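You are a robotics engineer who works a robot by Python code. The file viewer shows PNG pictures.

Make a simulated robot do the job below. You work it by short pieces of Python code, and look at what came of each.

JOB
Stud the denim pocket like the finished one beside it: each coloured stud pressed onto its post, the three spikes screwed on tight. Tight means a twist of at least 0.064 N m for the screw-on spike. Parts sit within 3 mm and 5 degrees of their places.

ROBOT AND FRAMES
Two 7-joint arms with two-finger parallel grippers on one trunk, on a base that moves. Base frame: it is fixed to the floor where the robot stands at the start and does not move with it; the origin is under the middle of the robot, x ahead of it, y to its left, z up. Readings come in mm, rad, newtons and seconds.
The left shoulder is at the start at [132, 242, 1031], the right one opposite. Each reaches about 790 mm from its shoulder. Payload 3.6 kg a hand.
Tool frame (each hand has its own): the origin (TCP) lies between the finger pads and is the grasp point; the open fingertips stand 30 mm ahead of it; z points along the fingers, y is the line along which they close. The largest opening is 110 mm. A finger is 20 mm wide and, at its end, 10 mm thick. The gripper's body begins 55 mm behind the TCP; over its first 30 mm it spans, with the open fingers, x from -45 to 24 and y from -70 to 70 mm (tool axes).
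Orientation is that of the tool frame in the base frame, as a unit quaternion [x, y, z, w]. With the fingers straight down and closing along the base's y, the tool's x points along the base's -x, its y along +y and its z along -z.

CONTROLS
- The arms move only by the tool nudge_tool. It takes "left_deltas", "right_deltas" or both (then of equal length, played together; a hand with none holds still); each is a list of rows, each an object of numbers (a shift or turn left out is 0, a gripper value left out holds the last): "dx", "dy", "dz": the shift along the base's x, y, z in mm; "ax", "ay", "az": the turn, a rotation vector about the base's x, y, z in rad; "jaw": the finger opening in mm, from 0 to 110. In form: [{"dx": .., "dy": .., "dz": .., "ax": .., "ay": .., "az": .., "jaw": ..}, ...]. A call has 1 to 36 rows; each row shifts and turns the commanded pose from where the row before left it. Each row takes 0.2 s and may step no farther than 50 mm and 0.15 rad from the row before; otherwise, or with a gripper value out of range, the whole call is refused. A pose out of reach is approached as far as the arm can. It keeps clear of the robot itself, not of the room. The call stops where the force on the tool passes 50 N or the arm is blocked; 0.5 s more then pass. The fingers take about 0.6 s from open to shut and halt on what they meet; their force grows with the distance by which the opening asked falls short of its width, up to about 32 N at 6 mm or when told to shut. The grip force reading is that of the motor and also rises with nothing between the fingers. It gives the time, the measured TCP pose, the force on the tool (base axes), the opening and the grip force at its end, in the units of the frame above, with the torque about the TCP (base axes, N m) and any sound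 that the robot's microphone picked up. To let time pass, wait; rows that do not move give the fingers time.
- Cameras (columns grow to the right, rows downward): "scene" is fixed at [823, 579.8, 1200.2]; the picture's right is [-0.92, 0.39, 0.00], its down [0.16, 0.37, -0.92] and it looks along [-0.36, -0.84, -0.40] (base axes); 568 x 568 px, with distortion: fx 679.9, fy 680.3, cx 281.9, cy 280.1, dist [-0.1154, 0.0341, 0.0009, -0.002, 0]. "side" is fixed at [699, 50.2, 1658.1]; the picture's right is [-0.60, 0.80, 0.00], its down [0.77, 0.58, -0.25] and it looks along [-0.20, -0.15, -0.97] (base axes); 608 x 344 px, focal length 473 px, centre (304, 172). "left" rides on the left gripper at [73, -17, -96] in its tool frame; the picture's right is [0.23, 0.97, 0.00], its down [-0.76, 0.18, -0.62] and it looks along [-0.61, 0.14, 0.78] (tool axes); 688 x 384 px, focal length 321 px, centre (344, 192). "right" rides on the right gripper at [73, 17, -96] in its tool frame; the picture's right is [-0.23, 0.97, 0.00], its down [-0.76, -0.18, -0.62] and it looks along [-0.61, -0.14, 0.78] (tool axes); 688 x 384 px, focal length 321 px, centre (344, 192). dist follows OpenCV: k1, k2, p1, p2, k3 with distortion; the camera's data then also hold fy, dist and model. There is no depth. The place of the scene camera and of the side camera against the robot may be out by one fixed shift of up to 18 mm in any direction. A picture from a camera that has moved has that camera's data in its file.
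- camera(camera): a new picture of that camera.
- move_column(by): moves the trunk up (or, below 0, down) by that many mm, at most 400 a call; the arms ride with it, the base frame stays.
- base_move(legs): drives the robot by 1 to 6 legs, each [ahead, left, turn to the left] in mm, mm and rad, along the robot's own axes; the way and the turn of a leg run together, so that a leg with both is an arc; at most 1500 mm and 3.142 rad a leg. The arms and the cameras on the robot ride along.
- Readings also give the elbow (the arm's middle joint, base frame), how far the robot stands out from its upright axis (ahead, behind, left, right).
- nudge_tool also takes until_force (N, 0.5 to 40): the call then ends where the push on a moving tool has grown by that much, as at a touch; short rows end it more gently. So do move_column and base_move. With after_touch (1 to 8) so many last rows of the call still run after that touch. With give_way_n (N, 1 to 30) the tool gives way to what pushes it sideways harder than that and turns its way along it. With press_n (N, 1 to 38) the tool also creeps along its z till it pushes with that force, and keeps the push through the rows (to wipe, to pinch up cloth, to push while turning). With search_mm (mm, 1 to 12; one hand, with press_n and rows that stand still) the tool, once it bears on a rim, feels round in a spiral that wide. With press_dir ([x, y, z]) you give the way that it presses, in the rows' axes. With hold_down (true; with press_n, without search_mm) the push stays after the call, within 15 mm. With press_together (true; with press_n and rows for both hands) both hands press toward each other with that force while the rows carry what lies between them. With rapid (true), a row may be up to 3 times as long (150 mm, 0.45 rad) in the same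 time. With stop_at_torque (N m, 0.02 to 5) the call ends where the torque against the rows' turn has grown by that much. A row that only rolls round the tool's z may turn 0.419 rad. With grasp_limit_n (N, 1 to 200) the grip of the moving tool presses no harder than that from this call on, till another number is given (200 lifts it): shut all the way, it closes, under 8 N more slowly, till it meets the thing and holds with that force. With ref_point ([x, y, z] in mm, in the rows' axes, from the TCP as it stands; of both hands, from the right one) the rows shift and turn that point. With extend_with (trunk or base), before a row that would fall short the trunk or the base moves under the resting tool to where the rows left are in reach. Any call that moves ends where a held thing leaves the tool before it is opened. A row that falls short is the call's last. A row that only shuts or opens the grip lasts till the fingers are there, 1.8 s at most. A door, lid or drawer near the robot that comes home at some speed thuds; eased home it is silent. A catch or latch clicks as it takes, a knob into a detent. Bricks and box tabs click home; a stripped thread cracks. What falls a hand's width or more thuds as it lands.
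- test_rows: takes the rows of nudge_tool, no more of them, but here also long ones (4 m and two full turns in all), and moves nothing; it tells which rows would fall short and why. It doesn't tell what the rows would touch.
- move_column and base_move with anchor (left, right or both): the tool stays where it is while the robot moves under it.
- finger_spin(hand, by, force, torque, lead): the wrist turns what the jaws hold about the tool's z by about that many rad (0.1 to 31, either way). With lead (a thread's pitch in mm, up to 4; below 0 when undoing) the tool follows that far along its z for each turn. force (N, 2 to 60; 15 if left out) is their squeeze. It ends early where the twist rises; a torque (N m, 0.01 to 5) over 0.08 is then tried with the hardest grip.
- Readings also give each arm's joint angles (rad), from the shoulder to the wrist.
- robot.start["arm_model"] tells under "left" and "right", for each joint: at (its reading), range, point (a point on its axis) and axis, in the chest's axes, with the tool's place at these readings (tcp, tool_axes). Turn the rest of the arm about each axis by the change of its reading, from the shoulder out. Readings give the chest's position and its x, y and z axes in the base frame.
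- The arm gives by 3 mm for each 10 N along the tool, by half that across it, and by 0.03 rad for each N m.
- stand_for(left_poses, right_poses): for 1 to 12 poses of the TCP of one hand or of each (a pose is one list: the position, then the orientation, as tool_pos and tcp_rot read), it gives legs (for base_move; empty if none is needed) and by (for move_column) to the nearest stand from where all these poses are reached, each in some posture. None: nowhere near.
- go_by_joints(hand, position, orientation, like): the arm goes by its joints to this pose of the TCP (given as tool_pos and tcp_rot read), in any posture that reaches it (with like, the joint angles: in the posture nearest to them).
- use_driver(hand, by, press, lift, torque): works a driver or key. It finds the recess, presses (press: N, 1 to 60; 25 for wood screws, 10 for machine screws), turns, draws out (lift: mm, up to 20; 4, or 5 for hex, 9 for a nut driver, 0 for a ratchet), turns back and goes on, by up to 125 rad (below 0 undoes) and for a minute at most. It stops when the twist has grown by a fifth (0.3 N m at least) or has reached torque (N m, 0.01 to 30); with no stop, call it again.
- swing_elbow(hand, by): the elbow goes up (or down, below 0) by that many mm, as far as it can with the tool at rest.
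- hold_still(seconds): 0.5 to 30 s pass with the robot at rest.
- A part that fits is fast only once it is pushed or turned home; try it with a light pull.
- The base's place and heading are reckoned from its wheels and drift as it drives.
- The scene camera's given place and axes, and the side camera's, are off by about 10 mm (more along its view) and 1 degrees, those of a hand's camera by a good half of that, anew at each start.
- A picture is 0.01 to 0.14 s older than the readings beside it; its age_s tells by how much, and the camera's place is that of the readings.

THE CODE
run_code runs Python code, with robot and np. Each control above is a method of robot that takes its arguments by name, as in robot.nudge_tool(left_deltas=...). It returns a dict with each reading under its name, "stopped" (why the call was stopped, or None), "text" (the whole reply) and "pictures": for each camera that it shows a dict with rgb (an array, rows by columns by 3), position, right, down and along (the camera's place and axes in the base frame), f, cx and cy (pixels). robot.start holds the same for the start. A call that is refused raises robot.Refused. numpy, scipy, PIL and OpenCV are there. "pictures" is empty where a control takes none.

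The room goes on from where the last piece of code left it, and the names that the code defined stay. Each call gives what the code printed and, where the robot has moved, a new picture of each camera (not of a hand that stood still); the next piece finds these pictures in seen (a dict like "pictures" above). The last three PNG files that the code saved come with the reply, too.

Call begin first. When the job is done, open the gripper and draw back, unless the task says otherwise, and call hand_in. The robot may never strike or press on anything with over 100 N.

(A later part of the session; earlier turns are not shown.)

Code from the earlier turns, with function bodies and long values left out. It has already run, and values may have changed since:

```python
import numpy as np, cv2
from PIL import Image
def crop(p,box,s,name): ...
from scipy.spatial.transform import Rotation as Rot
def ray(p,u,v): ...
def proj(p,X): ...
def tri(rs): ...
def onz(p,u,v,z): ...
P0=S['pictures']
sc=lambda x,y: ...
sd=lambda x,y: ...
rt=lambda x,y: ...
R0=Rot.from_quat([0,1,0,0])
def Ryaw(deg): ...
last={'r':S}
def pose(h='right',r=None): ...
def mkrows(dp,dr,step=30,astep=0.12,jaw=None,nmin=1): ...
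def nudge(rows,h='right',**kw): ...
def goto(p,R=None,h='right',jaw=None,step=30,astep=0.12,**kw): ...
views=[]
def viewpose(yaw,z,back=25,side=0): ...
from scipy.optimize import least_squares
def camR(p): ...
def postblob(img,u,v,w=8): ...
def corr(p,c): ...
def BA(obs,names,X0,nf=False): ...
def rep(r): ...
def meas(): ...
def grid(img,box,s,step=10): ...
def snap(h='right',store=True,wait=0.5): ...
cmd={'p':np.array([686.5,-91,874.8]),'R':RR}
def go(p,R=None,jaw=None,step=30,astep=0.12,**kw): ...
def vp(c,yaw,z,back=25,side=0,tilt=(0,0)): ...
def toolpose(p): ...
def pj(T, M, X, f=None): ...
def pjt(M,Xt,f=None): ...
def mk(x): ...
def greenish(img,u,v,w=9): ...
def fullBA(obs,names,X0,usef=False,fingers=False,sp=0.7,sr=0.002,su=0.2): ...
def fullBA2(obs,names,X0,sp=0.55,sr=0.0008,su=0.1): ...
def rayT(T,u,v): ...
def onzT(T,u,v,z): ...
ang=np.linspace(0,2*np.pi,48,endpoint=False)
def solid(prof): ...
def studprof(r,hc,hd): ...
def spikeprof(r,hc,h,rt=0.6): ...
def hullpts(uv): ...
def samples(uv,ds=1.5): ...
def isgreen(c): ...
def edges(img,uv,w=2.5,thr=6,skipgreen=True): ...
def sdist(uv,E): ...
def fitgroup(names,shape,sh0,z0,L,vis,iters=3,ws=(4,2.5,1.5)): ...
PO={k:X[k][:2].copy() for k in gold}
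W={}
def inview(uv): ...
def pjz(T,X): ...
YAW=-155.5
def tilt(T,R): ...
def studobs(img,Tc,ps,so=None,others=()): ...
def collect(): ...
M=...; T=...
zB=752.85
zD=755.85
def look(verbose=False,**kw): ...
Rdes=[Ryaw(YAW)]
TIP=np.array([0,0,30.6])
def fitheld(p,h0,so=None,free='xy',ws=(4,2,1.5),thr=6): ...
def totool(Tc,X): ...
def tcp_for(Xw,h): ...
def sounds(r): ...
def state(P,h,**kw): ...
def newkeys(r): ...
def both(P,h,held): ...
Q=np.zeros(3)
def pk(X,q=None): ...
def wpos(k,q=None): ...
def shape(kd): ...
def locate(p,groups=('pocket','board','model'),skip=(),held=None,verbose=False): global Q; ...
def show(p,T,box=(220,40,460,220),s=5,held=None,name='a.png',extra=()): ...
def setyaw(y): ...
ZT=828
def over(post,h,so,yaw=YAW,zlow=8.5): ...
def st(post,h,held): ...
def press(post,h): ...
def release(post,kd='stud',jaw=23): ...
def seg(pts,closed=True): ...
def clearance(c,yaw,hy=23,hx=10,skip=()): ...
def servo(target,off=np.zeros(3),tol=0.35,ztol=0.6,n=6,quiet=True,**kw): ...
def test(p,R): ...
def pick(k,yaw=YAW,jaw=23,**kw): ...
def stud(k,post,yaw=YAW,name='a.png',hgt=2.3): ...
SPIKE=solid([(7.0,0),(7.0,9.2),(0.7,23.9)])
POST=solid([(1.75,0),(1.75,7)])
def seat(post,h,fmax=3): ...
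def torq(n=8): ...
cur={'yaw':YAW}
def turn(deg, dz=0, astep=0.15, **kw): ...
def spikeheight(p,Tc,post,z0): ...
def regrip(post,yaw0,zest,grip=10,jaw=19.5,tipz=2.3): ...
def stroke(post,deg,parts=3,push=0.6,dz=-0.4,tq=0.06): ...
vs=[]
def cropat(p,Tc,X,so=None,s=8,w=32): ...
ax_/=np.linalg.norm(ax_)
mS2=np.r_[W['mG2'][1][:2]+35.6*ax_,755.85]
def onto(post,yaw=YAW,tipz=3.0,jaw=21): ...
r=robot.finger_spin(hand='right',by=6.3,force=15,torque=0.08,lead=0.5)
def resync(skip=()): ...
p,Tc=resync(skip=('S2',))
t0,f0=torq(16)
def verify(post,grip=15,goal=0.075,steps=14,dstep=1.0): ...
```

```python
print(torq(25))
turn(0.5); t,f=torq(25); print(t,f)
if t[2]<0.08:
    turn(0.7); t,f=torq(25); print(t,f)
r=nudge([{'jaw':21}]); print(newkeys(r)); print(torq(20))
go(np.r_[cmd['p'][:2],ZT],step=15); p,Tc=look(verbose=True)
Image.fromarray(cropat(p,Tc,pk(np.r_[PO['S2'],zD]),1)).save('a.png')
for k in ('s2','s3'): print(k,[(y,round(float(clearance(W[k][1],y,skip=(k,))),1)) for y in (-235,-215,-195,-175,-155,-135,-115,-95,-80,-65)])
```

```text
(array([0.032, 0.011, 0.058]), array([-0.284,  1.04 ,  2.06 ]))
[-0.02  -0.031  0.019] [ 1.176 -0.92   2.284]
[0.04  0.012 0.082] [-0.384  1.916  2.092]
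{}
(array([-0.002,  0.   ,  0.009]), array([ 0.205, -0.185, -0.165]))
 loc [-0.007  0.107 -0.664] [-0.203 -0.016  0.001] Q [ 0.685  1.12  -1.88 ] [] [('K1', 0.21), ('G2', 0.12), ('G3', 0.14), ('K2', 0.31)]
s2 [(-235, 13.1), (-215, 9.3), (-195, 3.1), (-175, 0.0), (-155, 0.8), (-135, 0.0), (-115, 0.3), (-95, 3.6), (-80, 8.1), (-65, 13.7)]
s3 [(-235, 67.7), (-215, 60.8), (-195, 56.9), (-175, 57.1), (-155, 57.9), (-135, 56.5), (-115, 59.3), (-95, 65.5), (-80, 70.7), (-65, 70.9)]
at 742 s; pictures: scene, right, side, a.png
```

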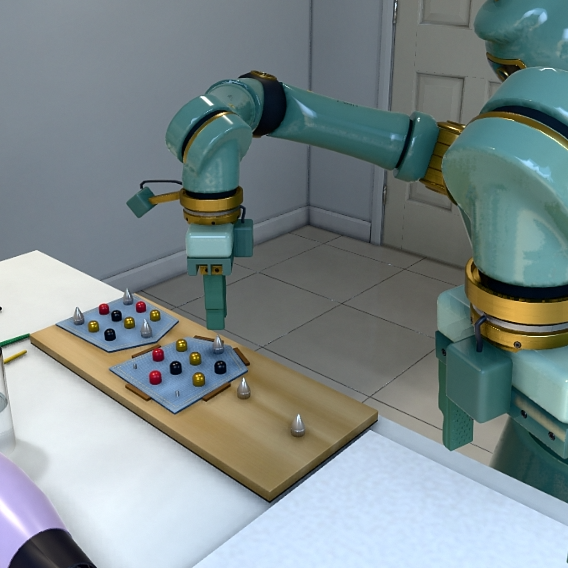

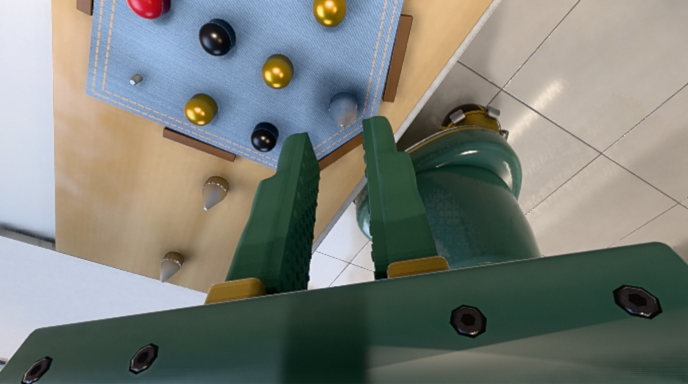

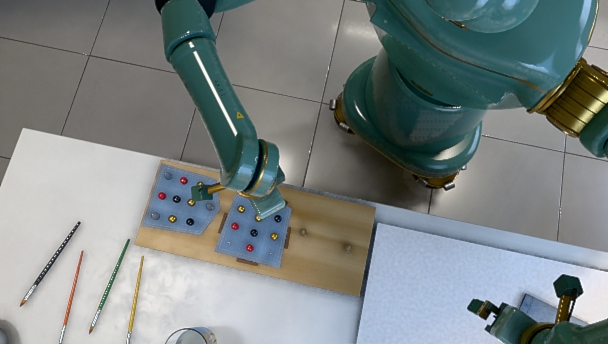

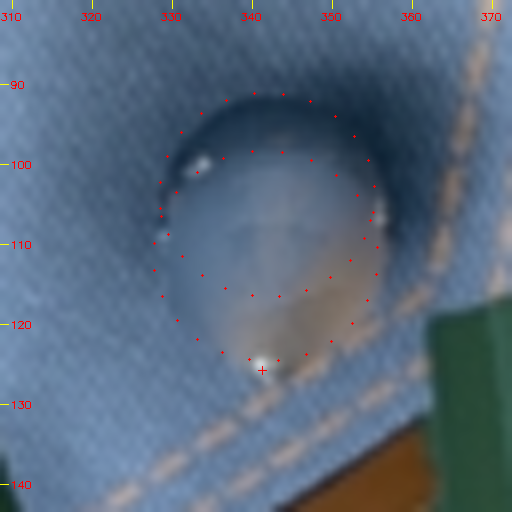

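```python
t=grid(views[11]['rgb'],(380,160,560,290),5)
t2=grid(views[9]['rgb'],(508,20,688,240),5)[:t.shape[0]+450]
Image.fromarray(t).save('a.png'); Image.fromarray(t2).save('b.png')
Image.fromarray(np.hstack([grid(P0['side']['rgb'],(140,284,240,344),6),cv2.resize(grid(P0['scene']['rgb'],(0,330,100,500),3),None,fx=360/510,fy=360/510)])).save('c.png')
for z in (740,800,830,860):
    print(z,onz(P0['side'],190,327,z),onzT(T[9],628,110,z),onzT(T[11],458,190,z),onzT(T[11],458,238,z))
print(onz(P0['side'],120+492/4.5,140+461/4.5,759),'true',PO['S1'])
```

```text
740 [871.58  -83.697 740.   ] [837.332 -22.215 740.   ] [870.079 -21.224 740.   ] [980.95 -55.46 740.  ]
800 [860.301 -74.947 800.   ] [778.439  -5.535 800.   ] [780.154  -9.605 800.   ] [858.788 -33.887 800.   ]
830 [854.662 -70.572 830.   ] [748.992   2.806 830.   ] [735.192  -3.796 830.   ] [797.708 -23.101 830.   ]
860 [849.023 -66.196 860.   ] [719.546  11.146 860.   ] [690.229   2.013 860.   ] [736.627 -12.314 860.   ]
[ 707.143 -120.661  759.   ] true [ 715.05 -107.3 ]
at 742 s; pictures: a.png, b.png, c.png
```

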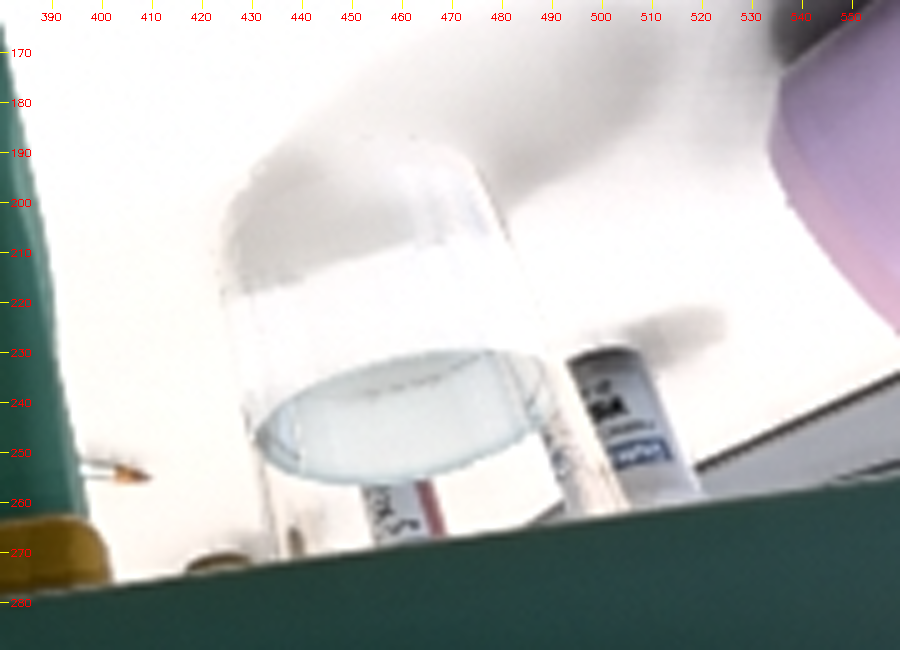

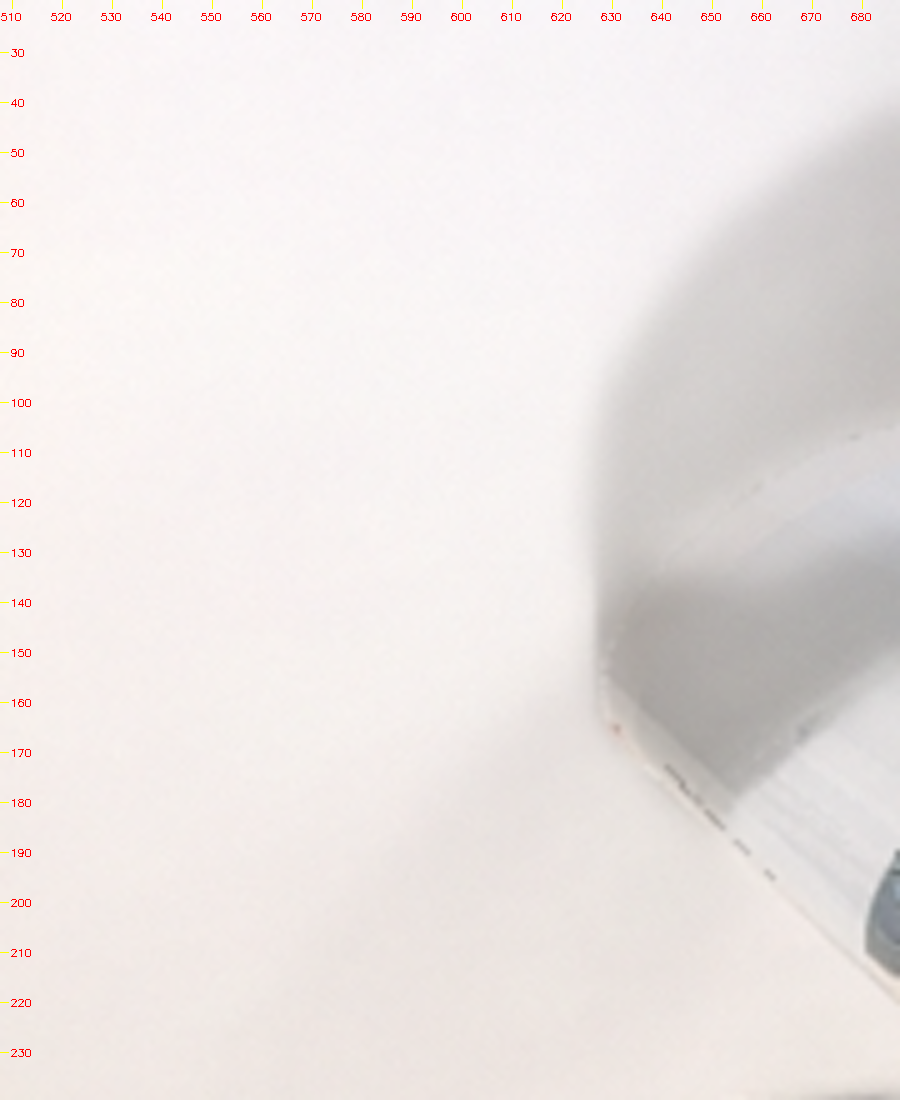

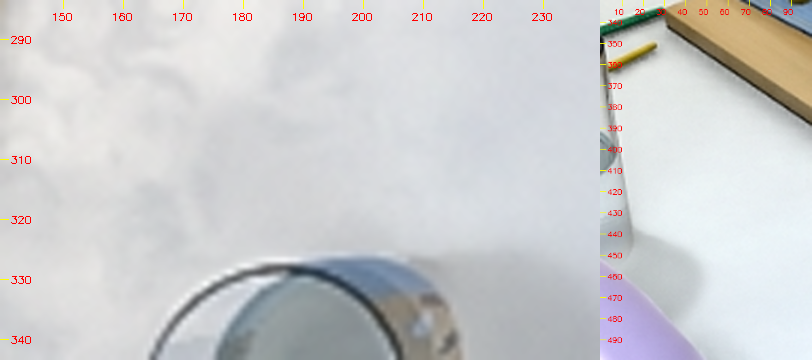

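```python
def spike_to(k,post,ypick,yplace):
    h=pick(k,yaw=ypick,hgt=2.4)
    P=pk(np.r_[PO[post],zD]); setyaw(yplace); cur['yaw']=yplace
    go(np.r_[tcp_for(P,h)[:2],cmd['p'][2]],Rdes[0]); go(np.r_[cmd['p'][:2],zD+29+h[2]])
    held=SPIKE*[1,1,-1]+h
    p,Tc,e=servo(lambda:pk(np.r_[PO[post],zD+29]),h,tol=0.8,ztol=1.2,n=2,held=held)
    print(fitheld(p,h,SPIKE))
    t=show(p,Tc,(280,90,400,210),4,held=held,name=None,extra=[POST+pk(np.r_[PO[post],zD])])
    Image.fromarray(np.hstack([last['tpick'],t])).save('a.png')
    return h
h=spike_to('s2','S3',-228,-110)
```

```text
pick s2 clearance 12.0
   servo [[0.07, -0.77, -0.55]] n (0, 0) tilt [ 9. -3.  5.]
   servo [[2.21, -0.32, -0.01], [0.3, 0.37, 1.17], [-0.95, 0.3, -1.44]] n (0, 0) tilt [ 8. -1.  6.]
   servo [[-1.73, -0.87, -2.28], [0.69, 1.01, 0.21], [-0.15, 0.73, -0.16]] n (0, 0) tilt [ 7. -2.  4.]
   h0 [-1.302  0.903 33.086] gap 13.0 21.7 [0.12, 0.18, -0.09]
   held [-0.909 -0.214 33.086] 45 0.14 13.0
   servo [[-0.29, -2.01, -0.76], [0.43, 0.01, 0.49]] n (3, 0) tilt [0. 5. 2.]
(array([-1.02 , -0.162, 33.086]), 42, np.float64(0.16841557903487292))
at 760 s; pictures: scene, right, side, a.png
```

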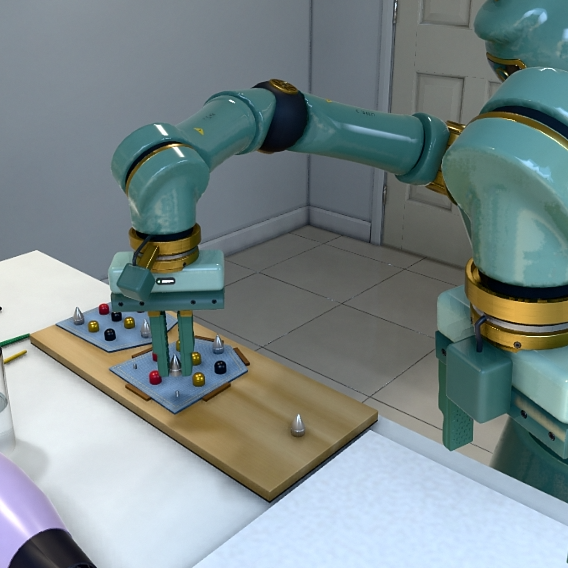

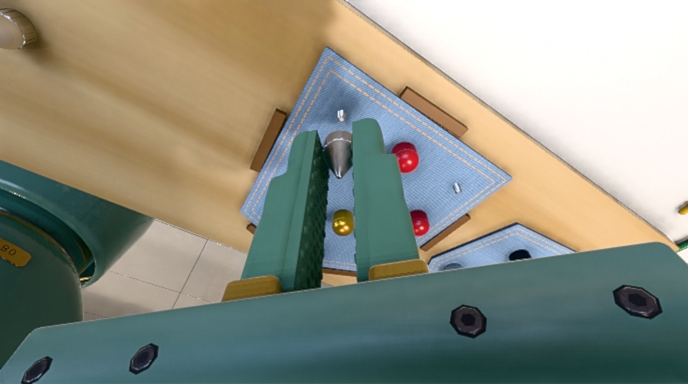

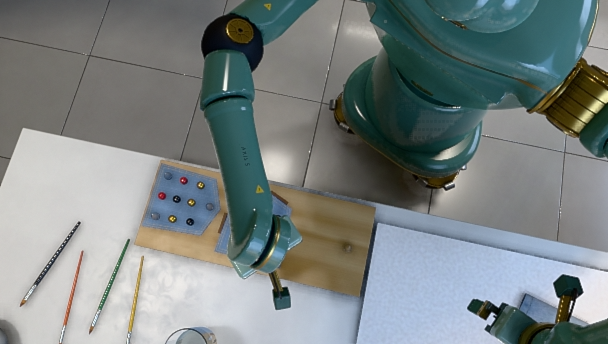

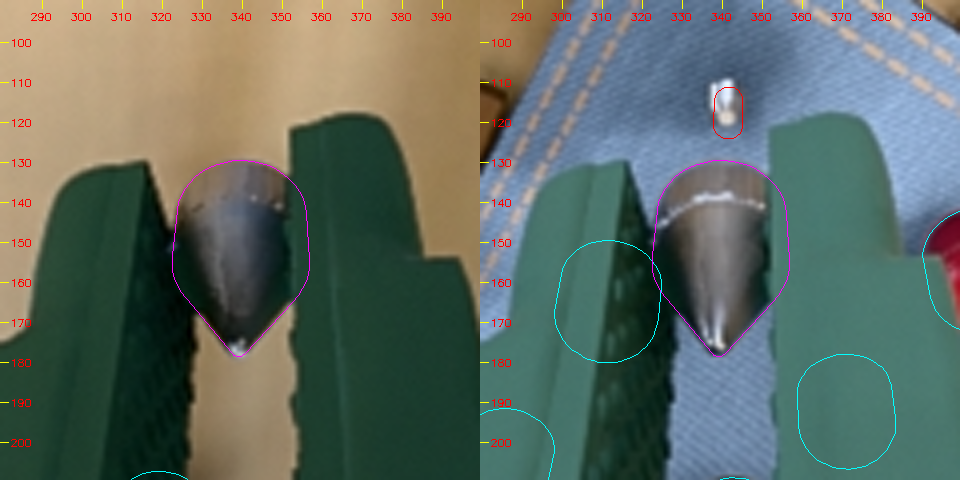

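```python
post='S3'; h=np.array([-0.97,-0.15,33.09]); held=SPIKE*[1,1,-1]+h
setyaw(-180); cur['yaw']=-180
go(tcp_for(pk(np.r_[PO[post],zD+29]),h),Rdes[0])
p,Tc,e=servo(lambda:pk(np.r_[PO[post],zD+29]),h,tol=0.8,ztol=1.2,n=2,held=held)
p,Tc=look(held=held,verbose=True)
show(p,Tc,(290,60,550,210),5.5,held=held,extra=[POST+pk(np.r_[PO[post],zD])]);
```

```text
servo [[1.1, 0.45, -0.25], [0.37, 0.36, -0.2]] n (6, 0) tilt [ 4.  4. 12.]
 loc [ 0.086 -0.031 -0.843] [ 0.157 -0.5    0.013] Q [ 0.182  0.529 -1.892] [] [('R1', 0.22), ('G1', 0.1), ('R2', 0.24), ('K1', 0.16), ('G2', 0.12), ('K2', 0.28)]
at 765 s; pictures: scene, right, side, a.png
```

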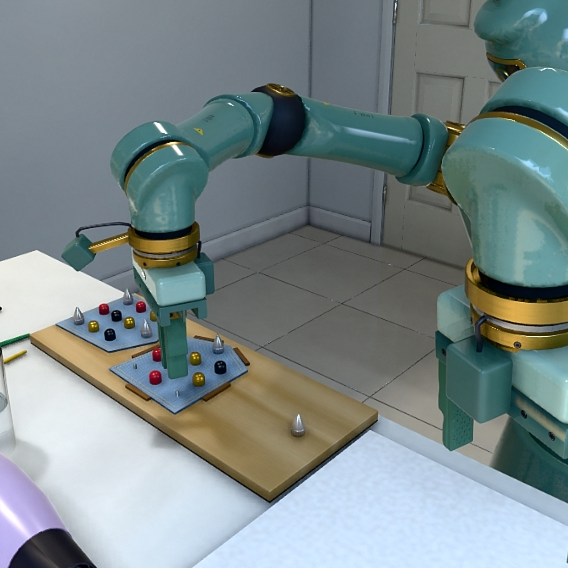

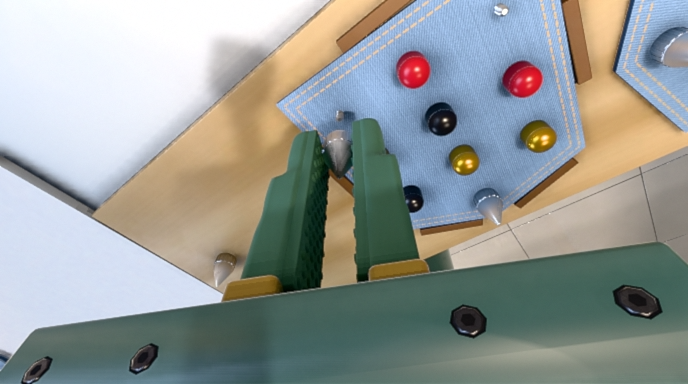

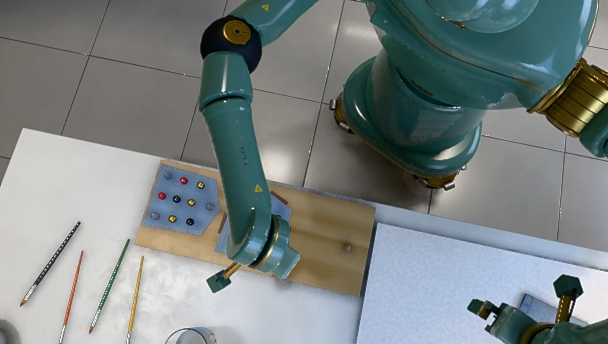

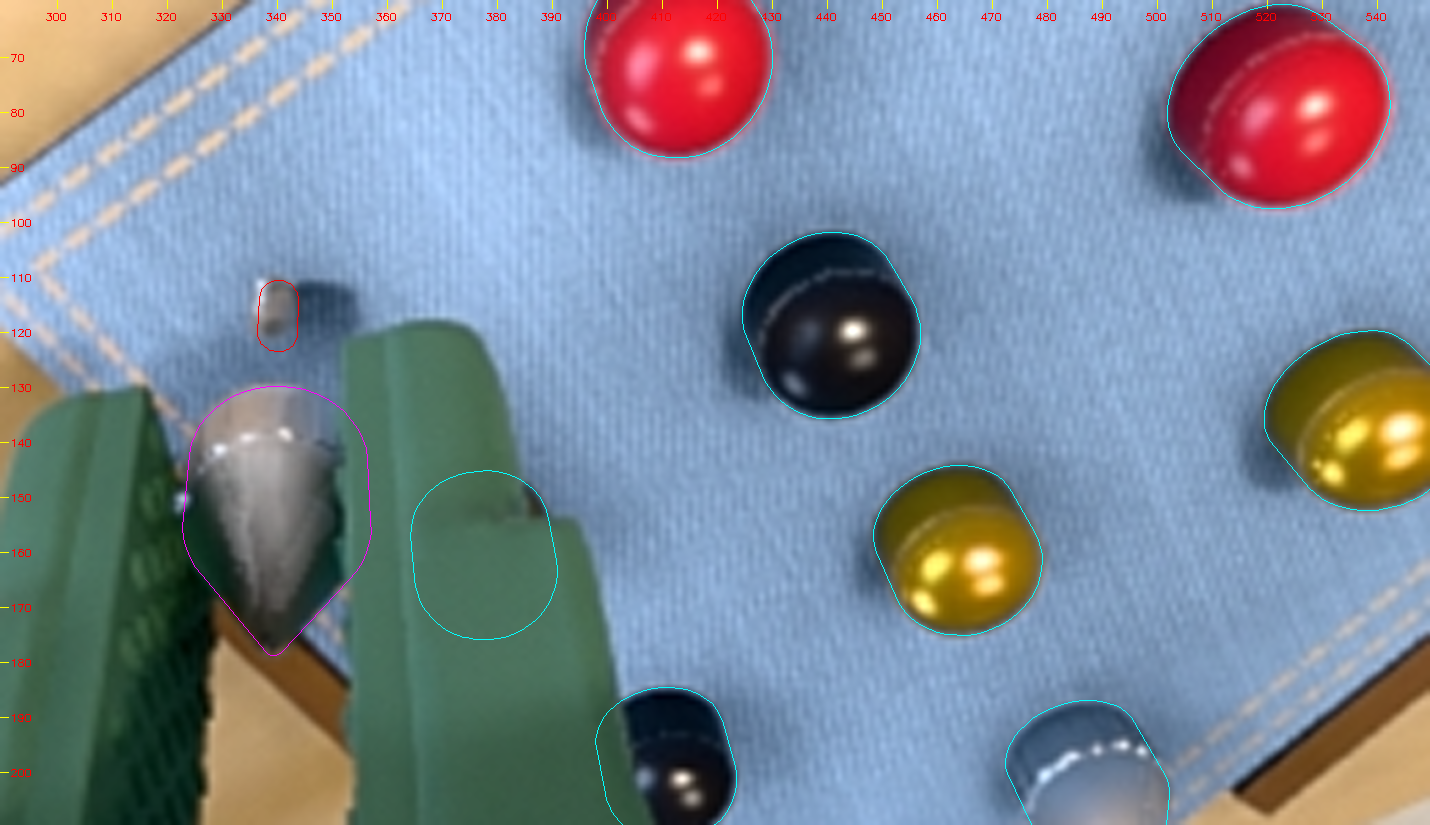

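```python
go(cmd['p']+[0,0,-19.3])
p,Tc,e=servo(lambda:pk(np.r_[PO[post],zD+9.5]),h,tol=0.4,ztol=0.8,n=6,held=held)
e,f=seat(post,h,fmax=2.5)
```

```text
servo [[0.31, -0.34, -0.79], [0.03, 0.5, 0.3], [0.03, 0.46, 0.26], [-0.68, 0.29, 0.05], [-0.47, -0.21, -0.04], [0.17, 0.24, 0.08]] n (6, 0) tilt [ 2.  5. 11.]
    797.1 [-0.431  0.353  8.519] [-0.09  0.19 -0.23] []
    796.1 [-0.984 -0.121  7.685] [-0.03  0.32 -0.31] []
    795.1 [-0.302  0.012  6.643] [-0.17  0.23 -0.45] []
    794.1 [-0.506  0.545  4.782] [ 0.13  0.22 -0.15] []
    793.1 [-0.32   0.141  3.892] [-0.02 -0.02 -0.01] []
    792.1 [-0.448  0.295  2.934] [-0.02 -0.35 -0.05] []
    791.1 [-0.422  0.459  1.972] [-1.    2.38 -0.35] []
    790.1 [-0.424  0.464  1.906] [-0.4   2.59  1.34] []
    789.1 [-0.438  0.469  1.876] [-0.19  2.95  3.37] []
at 779 s; pictures: scene, right, side
```

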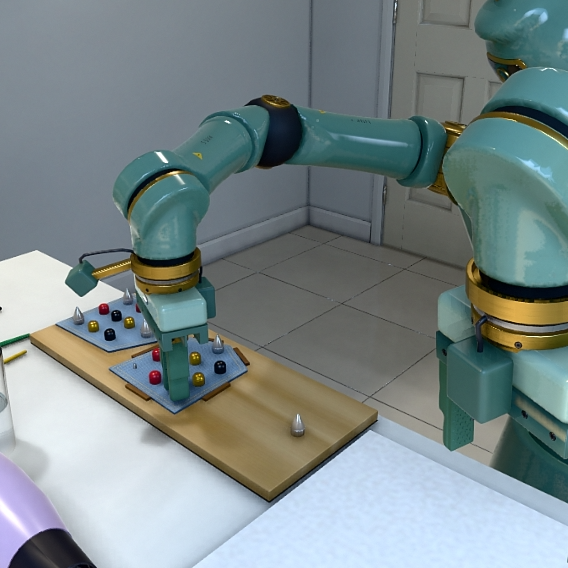

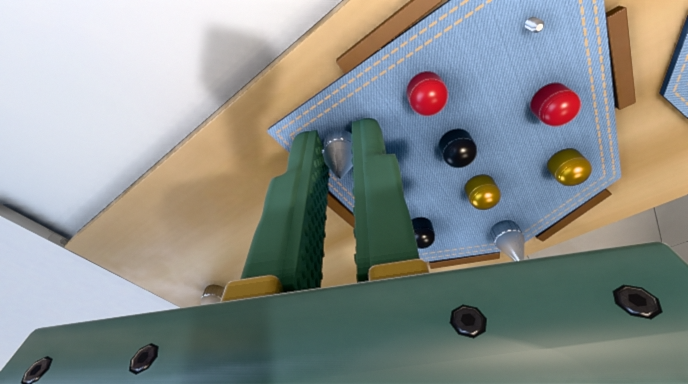

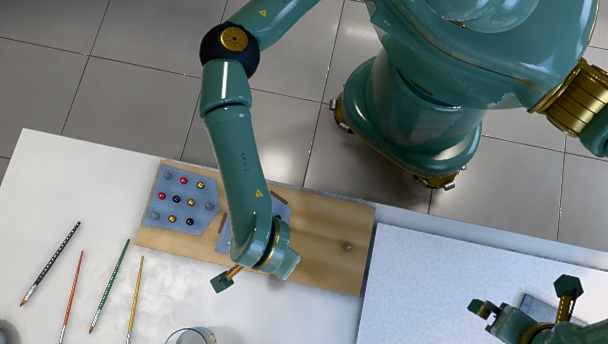

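```python
r=nudge([{'jaw':0,'dy':0.4}],grasp_limit_n=10); cmd['p']=cmd['p']+[0,0.4,0]
stroke(post,60,parts=2,push=0,dz=-0.1)
nudge([{'jaw':19}]); go(cmd['p']+[0,0,1.5])
def regrip(post,yaw0,zest,grip=10,jaw=19,tipz=2.3,yawc=None):
    nudge([{'jaw':jaw}],grasp_limit_n=grip)
    turn(cur['yaw']-yaw0,astep=0.3)
    p,Tc,e=servo(lambda:pk(np.r_[PO[post],zD+max(zest,0)+tipz]),TIP,tol=0.5,ztol=0.6,n=3,skip=(post,))
    z2,n=spikeheight(p,Tc,post,zest); print('   spike height',round(z2,2),n)
    last['topen']=cropat(p,Tc,pk(np.r_[PO[post],zD]),1,s=6)
    r=nudge([{'jaw':0}],grasp_limit_n=grip); print('   grip',r['right_finger_gap'],r['right_finger_force'])
    return z2
ims=[]
for j in range(4):
    z=regrip(post,-160,3.0); ims.append(last['topen'])
    if stroke(post,85,parts=2,push=0.9,dz=-0.15): break
Image.fromarray(np.hstack(ims)).save('a.png')
```

```text
-210 F [-1.85  -0.075  1.775] Tz -0.018
      -240 F [-2.275 -0.95   2.35 ] Tz -0.005
   servo [[-0.3, -0.43, 1.03], [-0.48, -0.15, -0.52]] n (5, 0) tilt [9. 3. 3.]
   spike height 1.89 76
   grip 13.6 8.5
      -202 F [-0.375  3.8    2.85 ] Tz 0.012
      -245 F [ 1.05  -1.625  2.45 ] Tz -0.022
   servo [[0.02, -1.34, 0.85], [0.26, 0.36, 0.17]] n (5, 0) tilt [4. 7. 4.]
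   spike height 1.54 80
   grip 13.6 8.3
      -202 F [-1.1    3.575  0.25 ] Tz 0.015
      -245 F [2.475 2.45  1.95 ] Tz 0.025
   servo [[-1.21, -0.23, 0.52], [0.83, 0.49, 0.07], [0.96, 0.4, 0.2], [-0.11, -0.75, 0.11]] n (5, 0) tilt [11.  4.  9.]
   spike height 1.88 68
   grip 13.2 8.6
      -202 F [-2.05  -0.6    2.675] Tz -0.012
      -245 F [-2.025 -0.425  1.45 ] Tz -0.017
   servo [[-1.25, -1.2, 0.87], [-0.14, -0.49, -0.17], [0.01, 0.76, 0.42], [-0.33, -0.12, 0.17]] n (5, 0) tilt [9. 3. 7.]
   spike height 1.54 73
   grip 13.8 8.7
      -202 F [1.975 3.025 1.875] Tz 0.012
      -245 F [-0.85   2.3    2.075] Tz -0.015
at 831 s; pictures: scene, right, side, a.png
```

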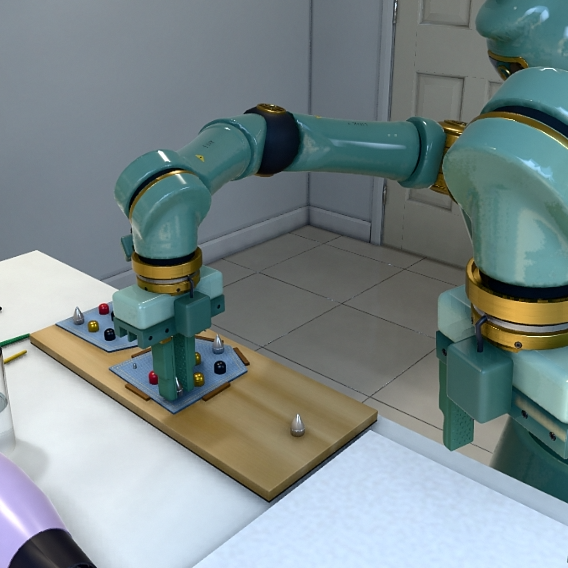

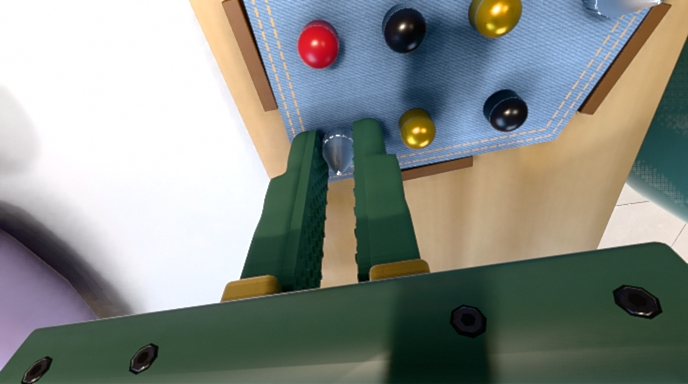

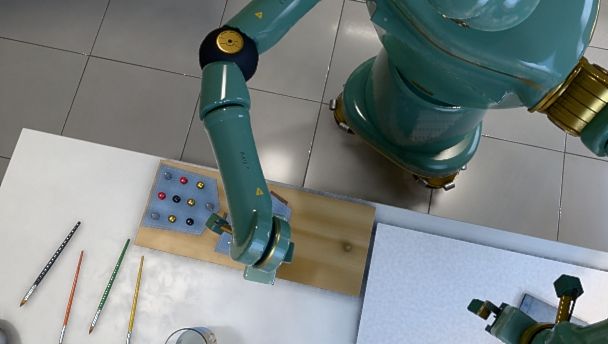

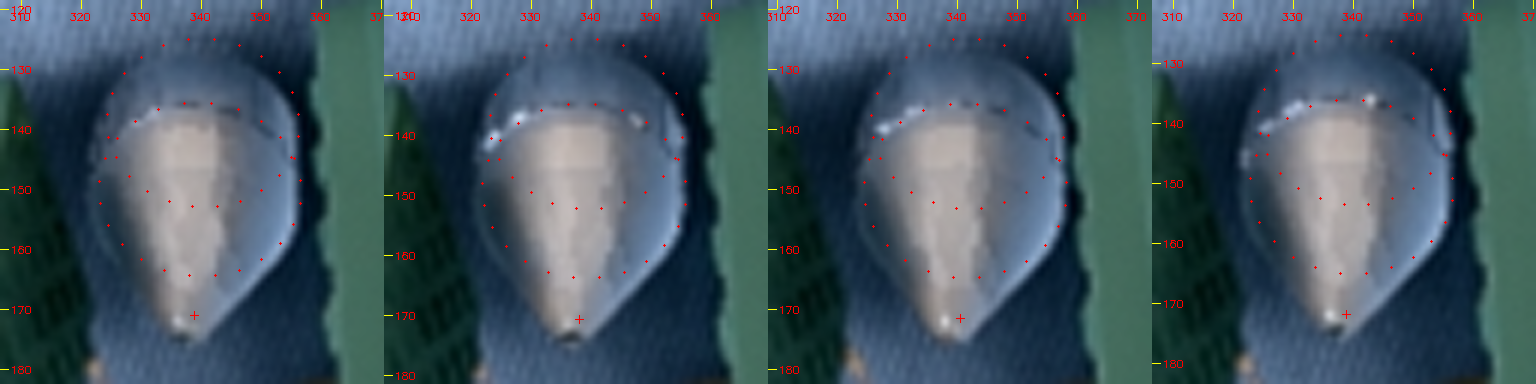

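```python
nudge([{'jaw':19}]); turn(cur['yaw']+155,astep=0.3)
p,Tc,e=servo(lambda:pk(np.r_[PO[post],zD+4.5]),TIP,tol=0.4,ztol=0.6,n=5,skip=(post,))
turn(-28); p,Tc=look(skip=(post,)); print(Tc[0]+Tc[1].apply(TIP)-pk(np.r_[PO[post],zD]),p['n'])
def spin(by,force=15,torque=0.08,lead=0.45):
    r=robot.finger_spin(hand='right',by=by,force=force,torque=torque,lead=lead); last['r']=r
    y=(Rot.from_quat(r['right_tcp_rot'])*R0.inv()).as_euler('zyx',degrees=True)[0]
    print('spin',{k:v for k,v in newkeys(r).items()},r['stopped'],r['right_tool_pos'],round(y,1),r['right_finger_gap'],r['right_wrist_force'])
    return r
r=spin(2.4)
```

```text
servo [[0.42, -0.86, -0.07], [-0.81, 0.39, -0.11], [0.04, 0.28, 0.5]] n (6, 0) tilt [4. 6. 5.]
[-0.752 -0.106  3.988] (3, 0)
spin {'fingers rolled': 2.409, 'strokes': 2} None [684.2, -32.9, 790.1] 96.2 22.1 [-0.8, 0.2, 0.1]
at 845 s; pictures: scene, right, side
```

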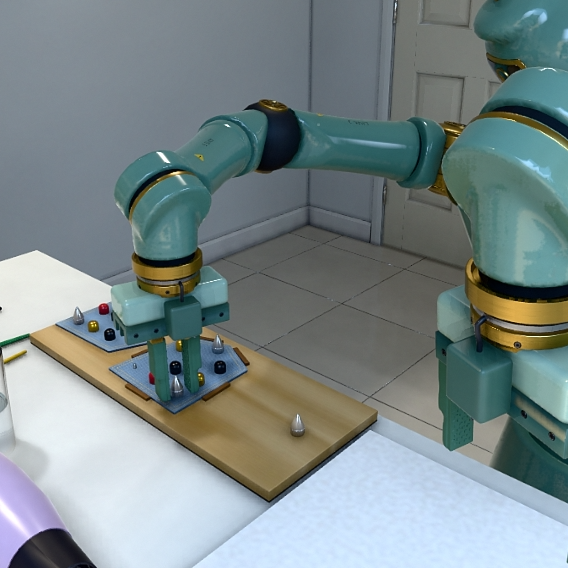

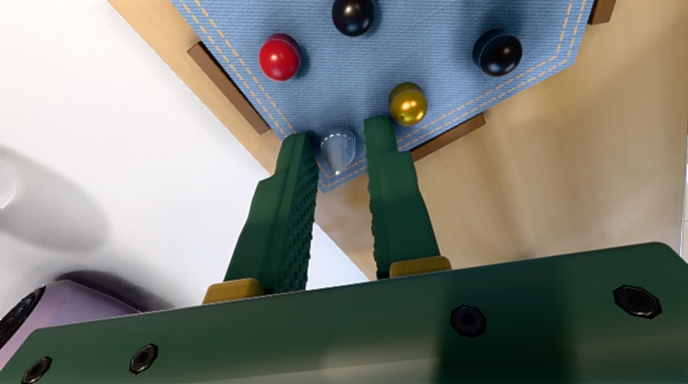

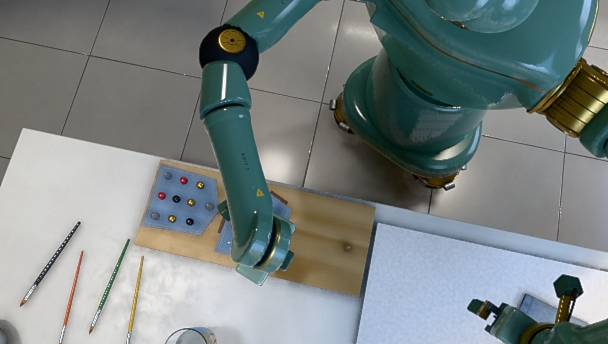

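```python
nudge([{'jaw':18.5}]); p,Tc=resync(skip=(post,))
def rundown(post,ycheck,y0,y1,n,z,grip=12,jaw=18.5,pitch=0.45):
    for j in range(n):
        nudge([{'jaw':jaw}],grasp_limit_n=grip)
        turn(cur['yaw']-ycheck,astep=0.25)
        p,Tc,e=servo(lambda:pk(np.r_[PO[post],zD+max(z,0)+2.4]),TIP,tol=0.6,ztol=0.7,n=2,skip=(post,))
        zz,_=spikeheight(p,Tc,post,z); last['topen']=cropat(p,Tc,pk(np.r_[PO[post],zD]),1,s=6)
        turn(cur['yaw']-y0,astep=0.25)
        r=nudge([{'jaw':0}],grasp_limit_n=grip); go(cmd['p']+[0,0,-0.4])
        deg=y0-y1; out=[]
        for i in range(3):
            r=turn(deg/3,dz=-pitch*deg/1080,astep=0.12,stop_at_torque=0.05); t,f=torq(3); out.append((f.round(1).tolist(),round(t[2],3)))
            if r['stopped'] or t[2]>0.05:
                print(j,'height',round(zz,2),out); return True,z
            s=np.linalg.norm(f[:2])
            if s>3: go(cmd['p']+np.r_[f[:2]/s*min(0.7,0.15*s),0])
        print(j,'height',round(zz,2),out); z-=pitch*deg/360
    return False,z
done,z=rundown(post,-175,-105,-275,8,1.6)
Image.fromarray(last['topen']).save('a.png'); print(done,z)
```

```text
resync [683.364 -34.882 789.759] -263.9 [4. 3. 0.] Q [ 0.311 -0.636 -2.067]
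   servo [[0.49, -1.07, 0.22], [0.17, -0.24, 0.05]] n (5, 0) tilt [-7. -0. -8.]
0 height 1.32 [([-0.0, 2.5, 0.4], np.float64(0.01)), ([2.0, 1.5, 0.0], np.float64(-0.007)), ([1.8, 1.7, 0.1], np.float64(0.007))]
   servo [[-0.14, 0.12, 0.23]] n (5, 0) tilt [-6.  4. -7.]
1 height 1.07 [([0.7, 0.6, 0.2], np.float64(0.003)), ([1.8, 1.8, 0.1], np.float64(0.013)), ([0.9, 2.9, 0.1], np.float64(0.003))]
   servo [[-0.1, -0.39, 0.38]] n (5, 0) tilt [-3.  5. -7.]
2 height 0.69 [([-1.1, 2.2, 0.5], np.float64(-0.013)), ([-0.7, 2.7, -0.1], np.float64(0.0)), ([0.3, 3.0, 0.2], np.float64(-0.007))]
   servo [[-0.08, -0.71, 0.36], [0.55, -0.24, 0.2], [-0.27, -0.06, 0.07]] n (5, 0) tilt [-4.  2. -7.]
3 height 0.23 [([0.6, -1.3, 2.8], np.float64(0.013)), ([-0.9, 2.3, 2.4], np.float64(-0.03)), ([-0.3, 1.7, 0.3], np.float64(-0.017))]
   servo [[0.37, -0.76, -0.38], [0.26, 0.22, 0.46]] n (5, 0) tilt [-5.  5. -8.]
4 height -0.0 [([-1.3, 2.4, 0.0], np.float64(0.0)), ([1.0, 2.4, 0.0], np.float64(0.007)), ([1.3, 2.0, 1.9], np.float64(0.027))]
   servo [[0.4, 0.19, 0.48]] n (5, 0) tilt [-0.  6. -6.]
STOPPED: stopped in row 6 (right hand): the torque grew by the amount asked; the commanded pose is now the measured one
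5 height -0.23 [([-1.0, 2.5, 2.1], np.float64(-0.023)), ([0.3, 1.8, 0.4], np.float64(0.01))]
True 0.5375000000000002
at 950 s; pictures: scene, right, side, a.png
```

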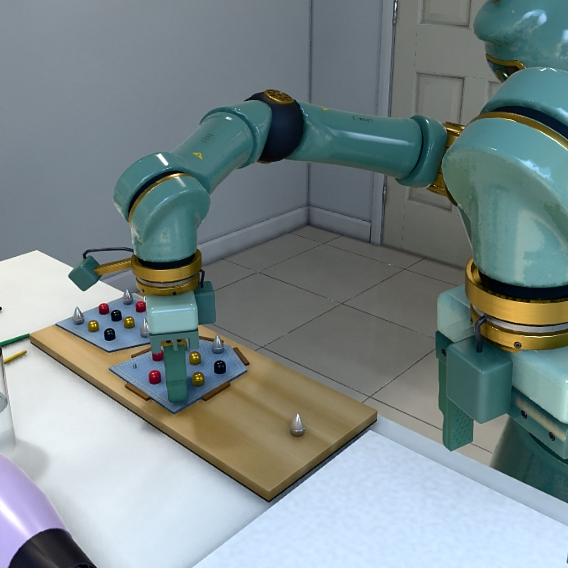

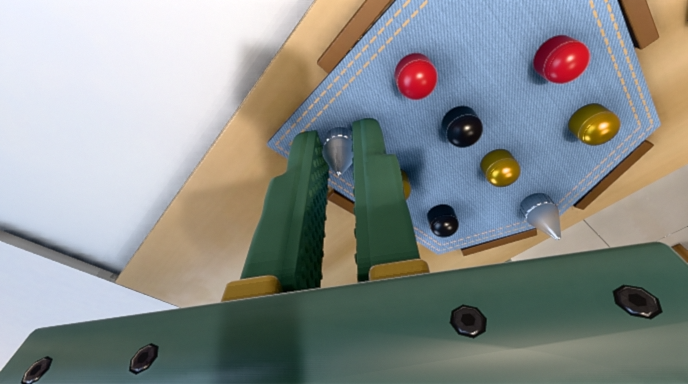

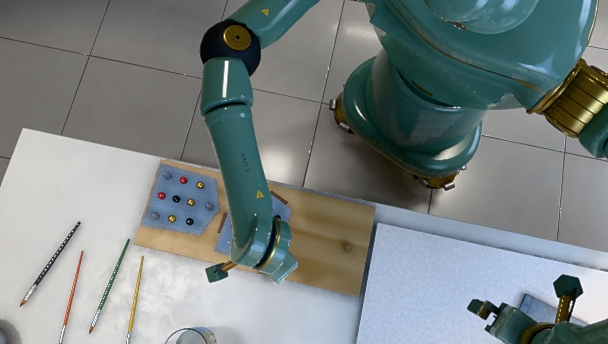

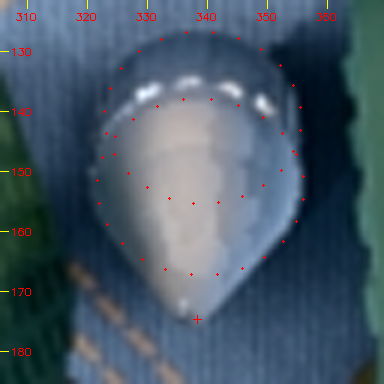

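```python
nudge([{'jaw':18.5}]); p,Tc=resync(skip=(post,))
turn(cur['yaw']+160,astep=0.25)
servo(lambda:pk(np.r_[PO[post],zD+2.3]),TIP,tol=0.4,ztol=0.6,n=4,skip=(post,))
def verify(post,grip=16,goal=0.085,steps=20,dstep=2.0):
    r=nudge([{'jaw':0}],grasp_limit_n=grip); t,f=torq(8); print('  grip',r['right_finger_gap'],r['right_finger_force'],t,f)
    for i in range(steps):
        r=turn(dstep); t,f=torq(10)
        if t[2]>goal: t=(t+torq(10)[0])/2
        p,Tc=look(skip=(post,))
        print('  ',i,'Tz %.3f'%t[2],'F',f.round(1),'Q',(Q*[1,1,57.3]).round(2))
        if t[2]>goal: break
    return t
verify(post)
```

```text
resync [685.06  -35.045 789.018] -191.0 [-3.  7. -0.] Q [ 1.922 -0.028 -2.062]
   servo [[-0.09, -0.42, 0.31], [0.45, 0.0, -1.04], [-0.61, -0.17, 0.36], [0.0, 0.29, 0.19]] n (5, 0) tilt [1. 6. 0.]
  grip 13.1 14.6 [ 0.054 -0.01  -0.005] [-0.475  2.962 -0.288]
   0 Tz 0.046 F [-0.4  2.7  0.2] Q [ 0.4  -1.19 -2.23]
   1 Tz 0.041 F [ 1.1  1.8 -0.1] Q [ 0.07 -1.08 -2.17]
   2 Tz 0.061 F [ 1.9  1.8 -0.2] Q [ 0.35 -0.31 -2.15]
   3 Tz 0.049 F [-0.6  2.9 -0.1] Q [ 0.23 -0.04 -2.13]
   4 Tz 0.057 F [-0.9  3.  -0.1] Q [ 0.1  -0.24 -2.27]
   5 Tz 0.053 F [-1.1  2.6  0.2] Q [ 0.6  -0.93 -2.34]
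   6 Tz 0.058 F [ 1.2  1.8 -0.2] Q [ 1.04 -1.15 -2.35]
   7 Tz 0.062 F [-1.1  2.4  0.1] Q [ 1.18 -1.47 -2.33]
   8 Tz 0.055 F [-1.2  3.  -0.2] Q [ 1.29 -0.16 -2.26]
   9 Tz 0.057 F [-0.6  3.2  0.1] Q [ 1.22 -0.57 -2.26]
   10 Tz 0.062 F [-0.8  3.2 -0. ] Q [ 1.41 -0.55 -2.34]
   11 Tz 0.039 F [-0.5  3.4 -0.3] Q [ 1.28 -0.53 -2.45]
   12 Tz 0.053 F [-0.7  3.3  0. ] Q [ 1.69 -0.61 -2.3 ]
   13 Tz 0.036 F [-0.7  3.3  0. ] Q [ 1.45 -0.65 -2.46]
   14 Tz 0.016 F [-0.6  3.1  0.6] Q [ 2.12 -1.23 -2.32]
   15 Tz 0.035 F [-0.6  3.   0.2] Q [ 1.17 -1.38 -2.4 ]
   16 Tz 0.053 F [-0.4  3.2  0. ] Q [ 1.61 -1.56 -2.34]
   17 Tz 0.010 F [-2.3  0.   0.1] Q [ 1.37 -1.17 -2.45]
   18 Tz 0.081 F [-0.6  2.6 -0. ] Q [ 1.21 -1.57 -2.5 ]
   19 Tz 0.074 F [ 1.2  2.3 -0.4] Q [ 1.23 -1.44 -2.3 ]
at 1039 s; pictures: scene, right, side
```

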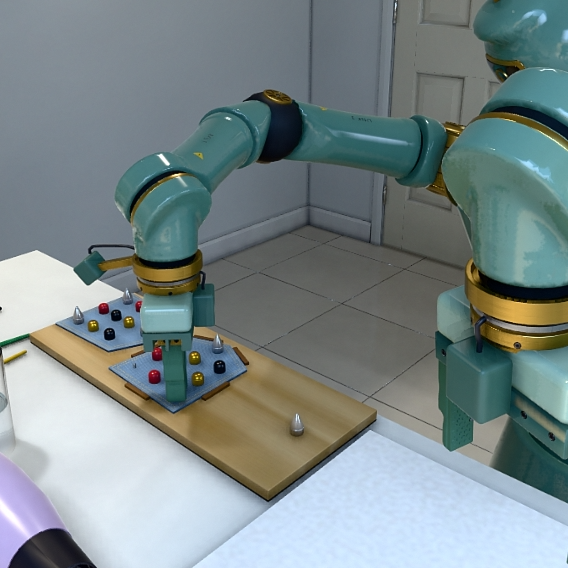

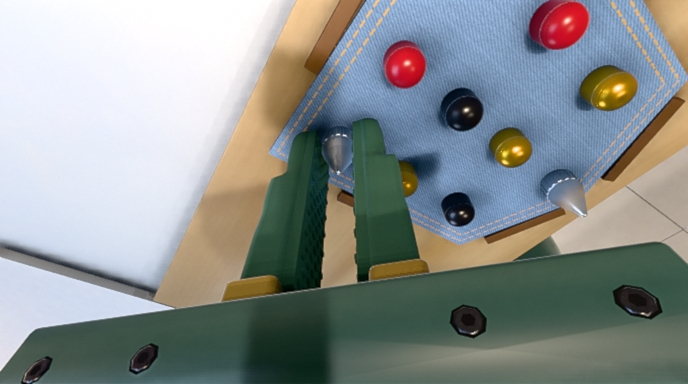

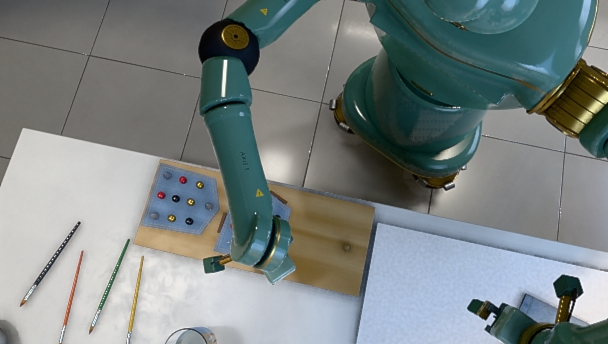

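```python
t=verify(post,grip=24,goal=0.085,steps=10,dstep=2.0); print(t, cur['yaw'])
```

```text
grip 12.8 31.5 [ 0.101 -0.07   0.074] [1.787 1.512 0.037]
   0 Tz 0.082 F [1.3 1.3 0. ] Q [ 0.94 -1.3  -2.1 ]
   1 Tz 0.100 F [2.3 1.6 0.1] Q [ 1.86 -1.2  -2.02]
[ 0.041 -0.061  0.1  ] -204.0
at 1053 s; pictures: scene, right, side
```

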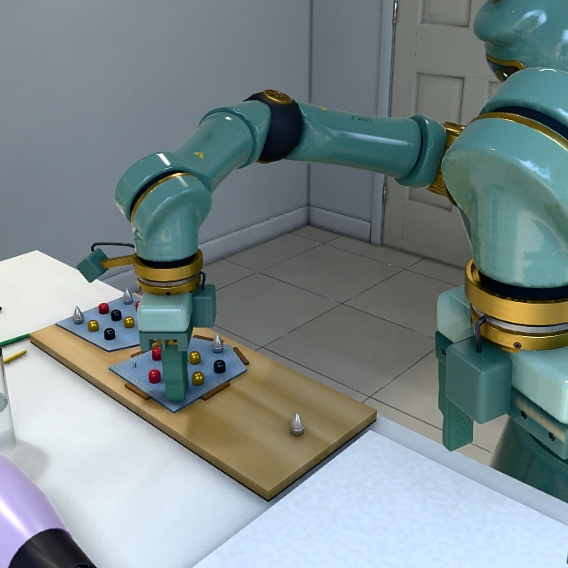

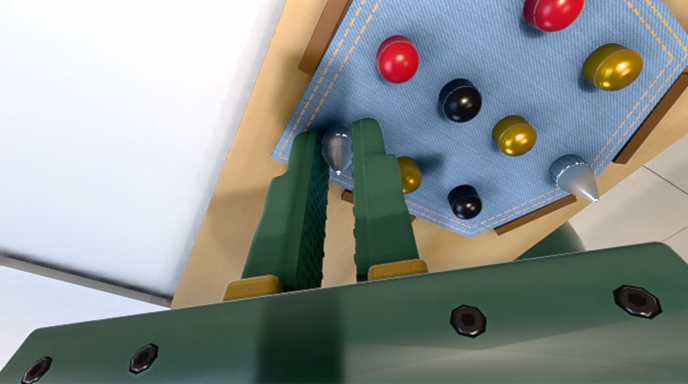

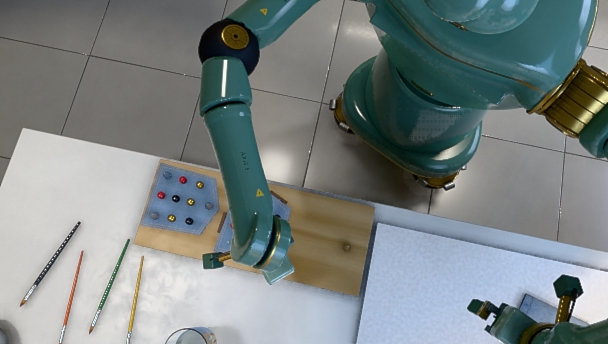

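```python
r=nudge([{'jaw':19}]); print(newkeys(r)); go(np.r_[cmd['p'][:2],ZT+5],step=15)
W['S3']=('spike',np.r_[PO['S3'],zD],'pocket')
# board shift from the fixed cameras
def shift(a,b,box):
    x0,y0,x1,y1=box; A=cv2.cvtColor(a[y0:y1,x0:x1],cv2.COLOR_RGB2GRAY).astype(np.float32); B=cv2.cvtColor(b[y0:y1,x0:x1],cv2.COLOR_RGB2GRAY).astype(np.float32)
    w=np.eye(2,3,dtype=np.float32); cc,w=cv2.findTransformECC(A,B,w,cv2.MOTION_TRANSLATION,(3,100,1e-6),None,3); return w[:,2],cc
go([620,10,ZT+12],setyaw(YAW),jaw=23); cur['yaw']=YAW
sc1=robot.camera(camera='scene')['pictures']['scene']; 
for box in [(255,478,290,510),(360,400,390,430),(22,325,52,355),(66,300,100,335),(285,408,312,442)]: print(box,shift(P0['scene']['rgb'],sc1['rgb'],box))
go([600,60,ZT+5]); out=[]
ps=[]
for i,(pos,y) in enumerate([((600,60,ZT),-155.5),((590,70,ZT),-110),((595,65,ZT),-200)]):
    go(pos,setyaw(y)); p,Tc=look(); p,Tc=look(verbose=True); ps.append((p,Tc))
    c=W['s3'][1].copy()
    for w in (7,4,2):
        E,n=edges(p['rgb'],pj(Tc,M,SPIKE+c),w)
        s=least_squares(lambda x:sdist(pj(Tc,M,SPIKE+np.r_[x,zB]),E),c[:2],loss='soft_l1',f_scale=0.3); c=np.r_[s.x,zB]
    print(c,W['s3'][1],np.median(np.abs(s.fun))); out.append(cropat(p,Tc,c,1,s=6))
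Image.fromarray(np.hstack(out)).save('a.png')
```

```text
{}
(255, 478, 290, 510) (array([-1.386,  0.174], dtype=float32), 0.960323301068366)
(360, 400, 390, 430) (array([-1.301, -0.302], dtype=float32), 0.9106561468506834)
(22, 325, 52, 355) (array([-0.431,  0.042], dtype=float32), 0.95746215197188)
(66, 300, 100, 335) (array([-1.001, -0.266], dtype=float32), 0.9779173207935596)
(285, 408, 312, 442) (array([-1.793, -0.176], dtype=float32), 0.7053380559881135)
 loc [ 0.024  0.123 -0.748] [ 0.229 -0.04   0.036] Q [ 1.725 -1.73  -2.086] [] [('G3', 0.09), ('K2', 0.18)]
[590.058  72.211 752.85 ] [588.051  73.23  752.85 ] 0.5060414172880314
 loc [ 0.055 -0.072 -0.324] [0.157 0.408 0.01 ] Q [ 1.541 -1.353 -1.855] [] [('R2', 0.18), ('K1', 0.27), ('G3', 0.09), ('K2', 0.23)]
[589.194  72.562 752.85 ] [588.051  73.23  752.85 ] 0.29085989207129614
 loc [0. 0. 0.] [0. 0. 0.] Q [ 1.541 -1.353 -1.855] [] []
[589.453  72.485 752.85 ] [588.051  73.23  752.85 ] 0.19183293002125268
at 1066 s; pictures: scene, right, side, a.png
```

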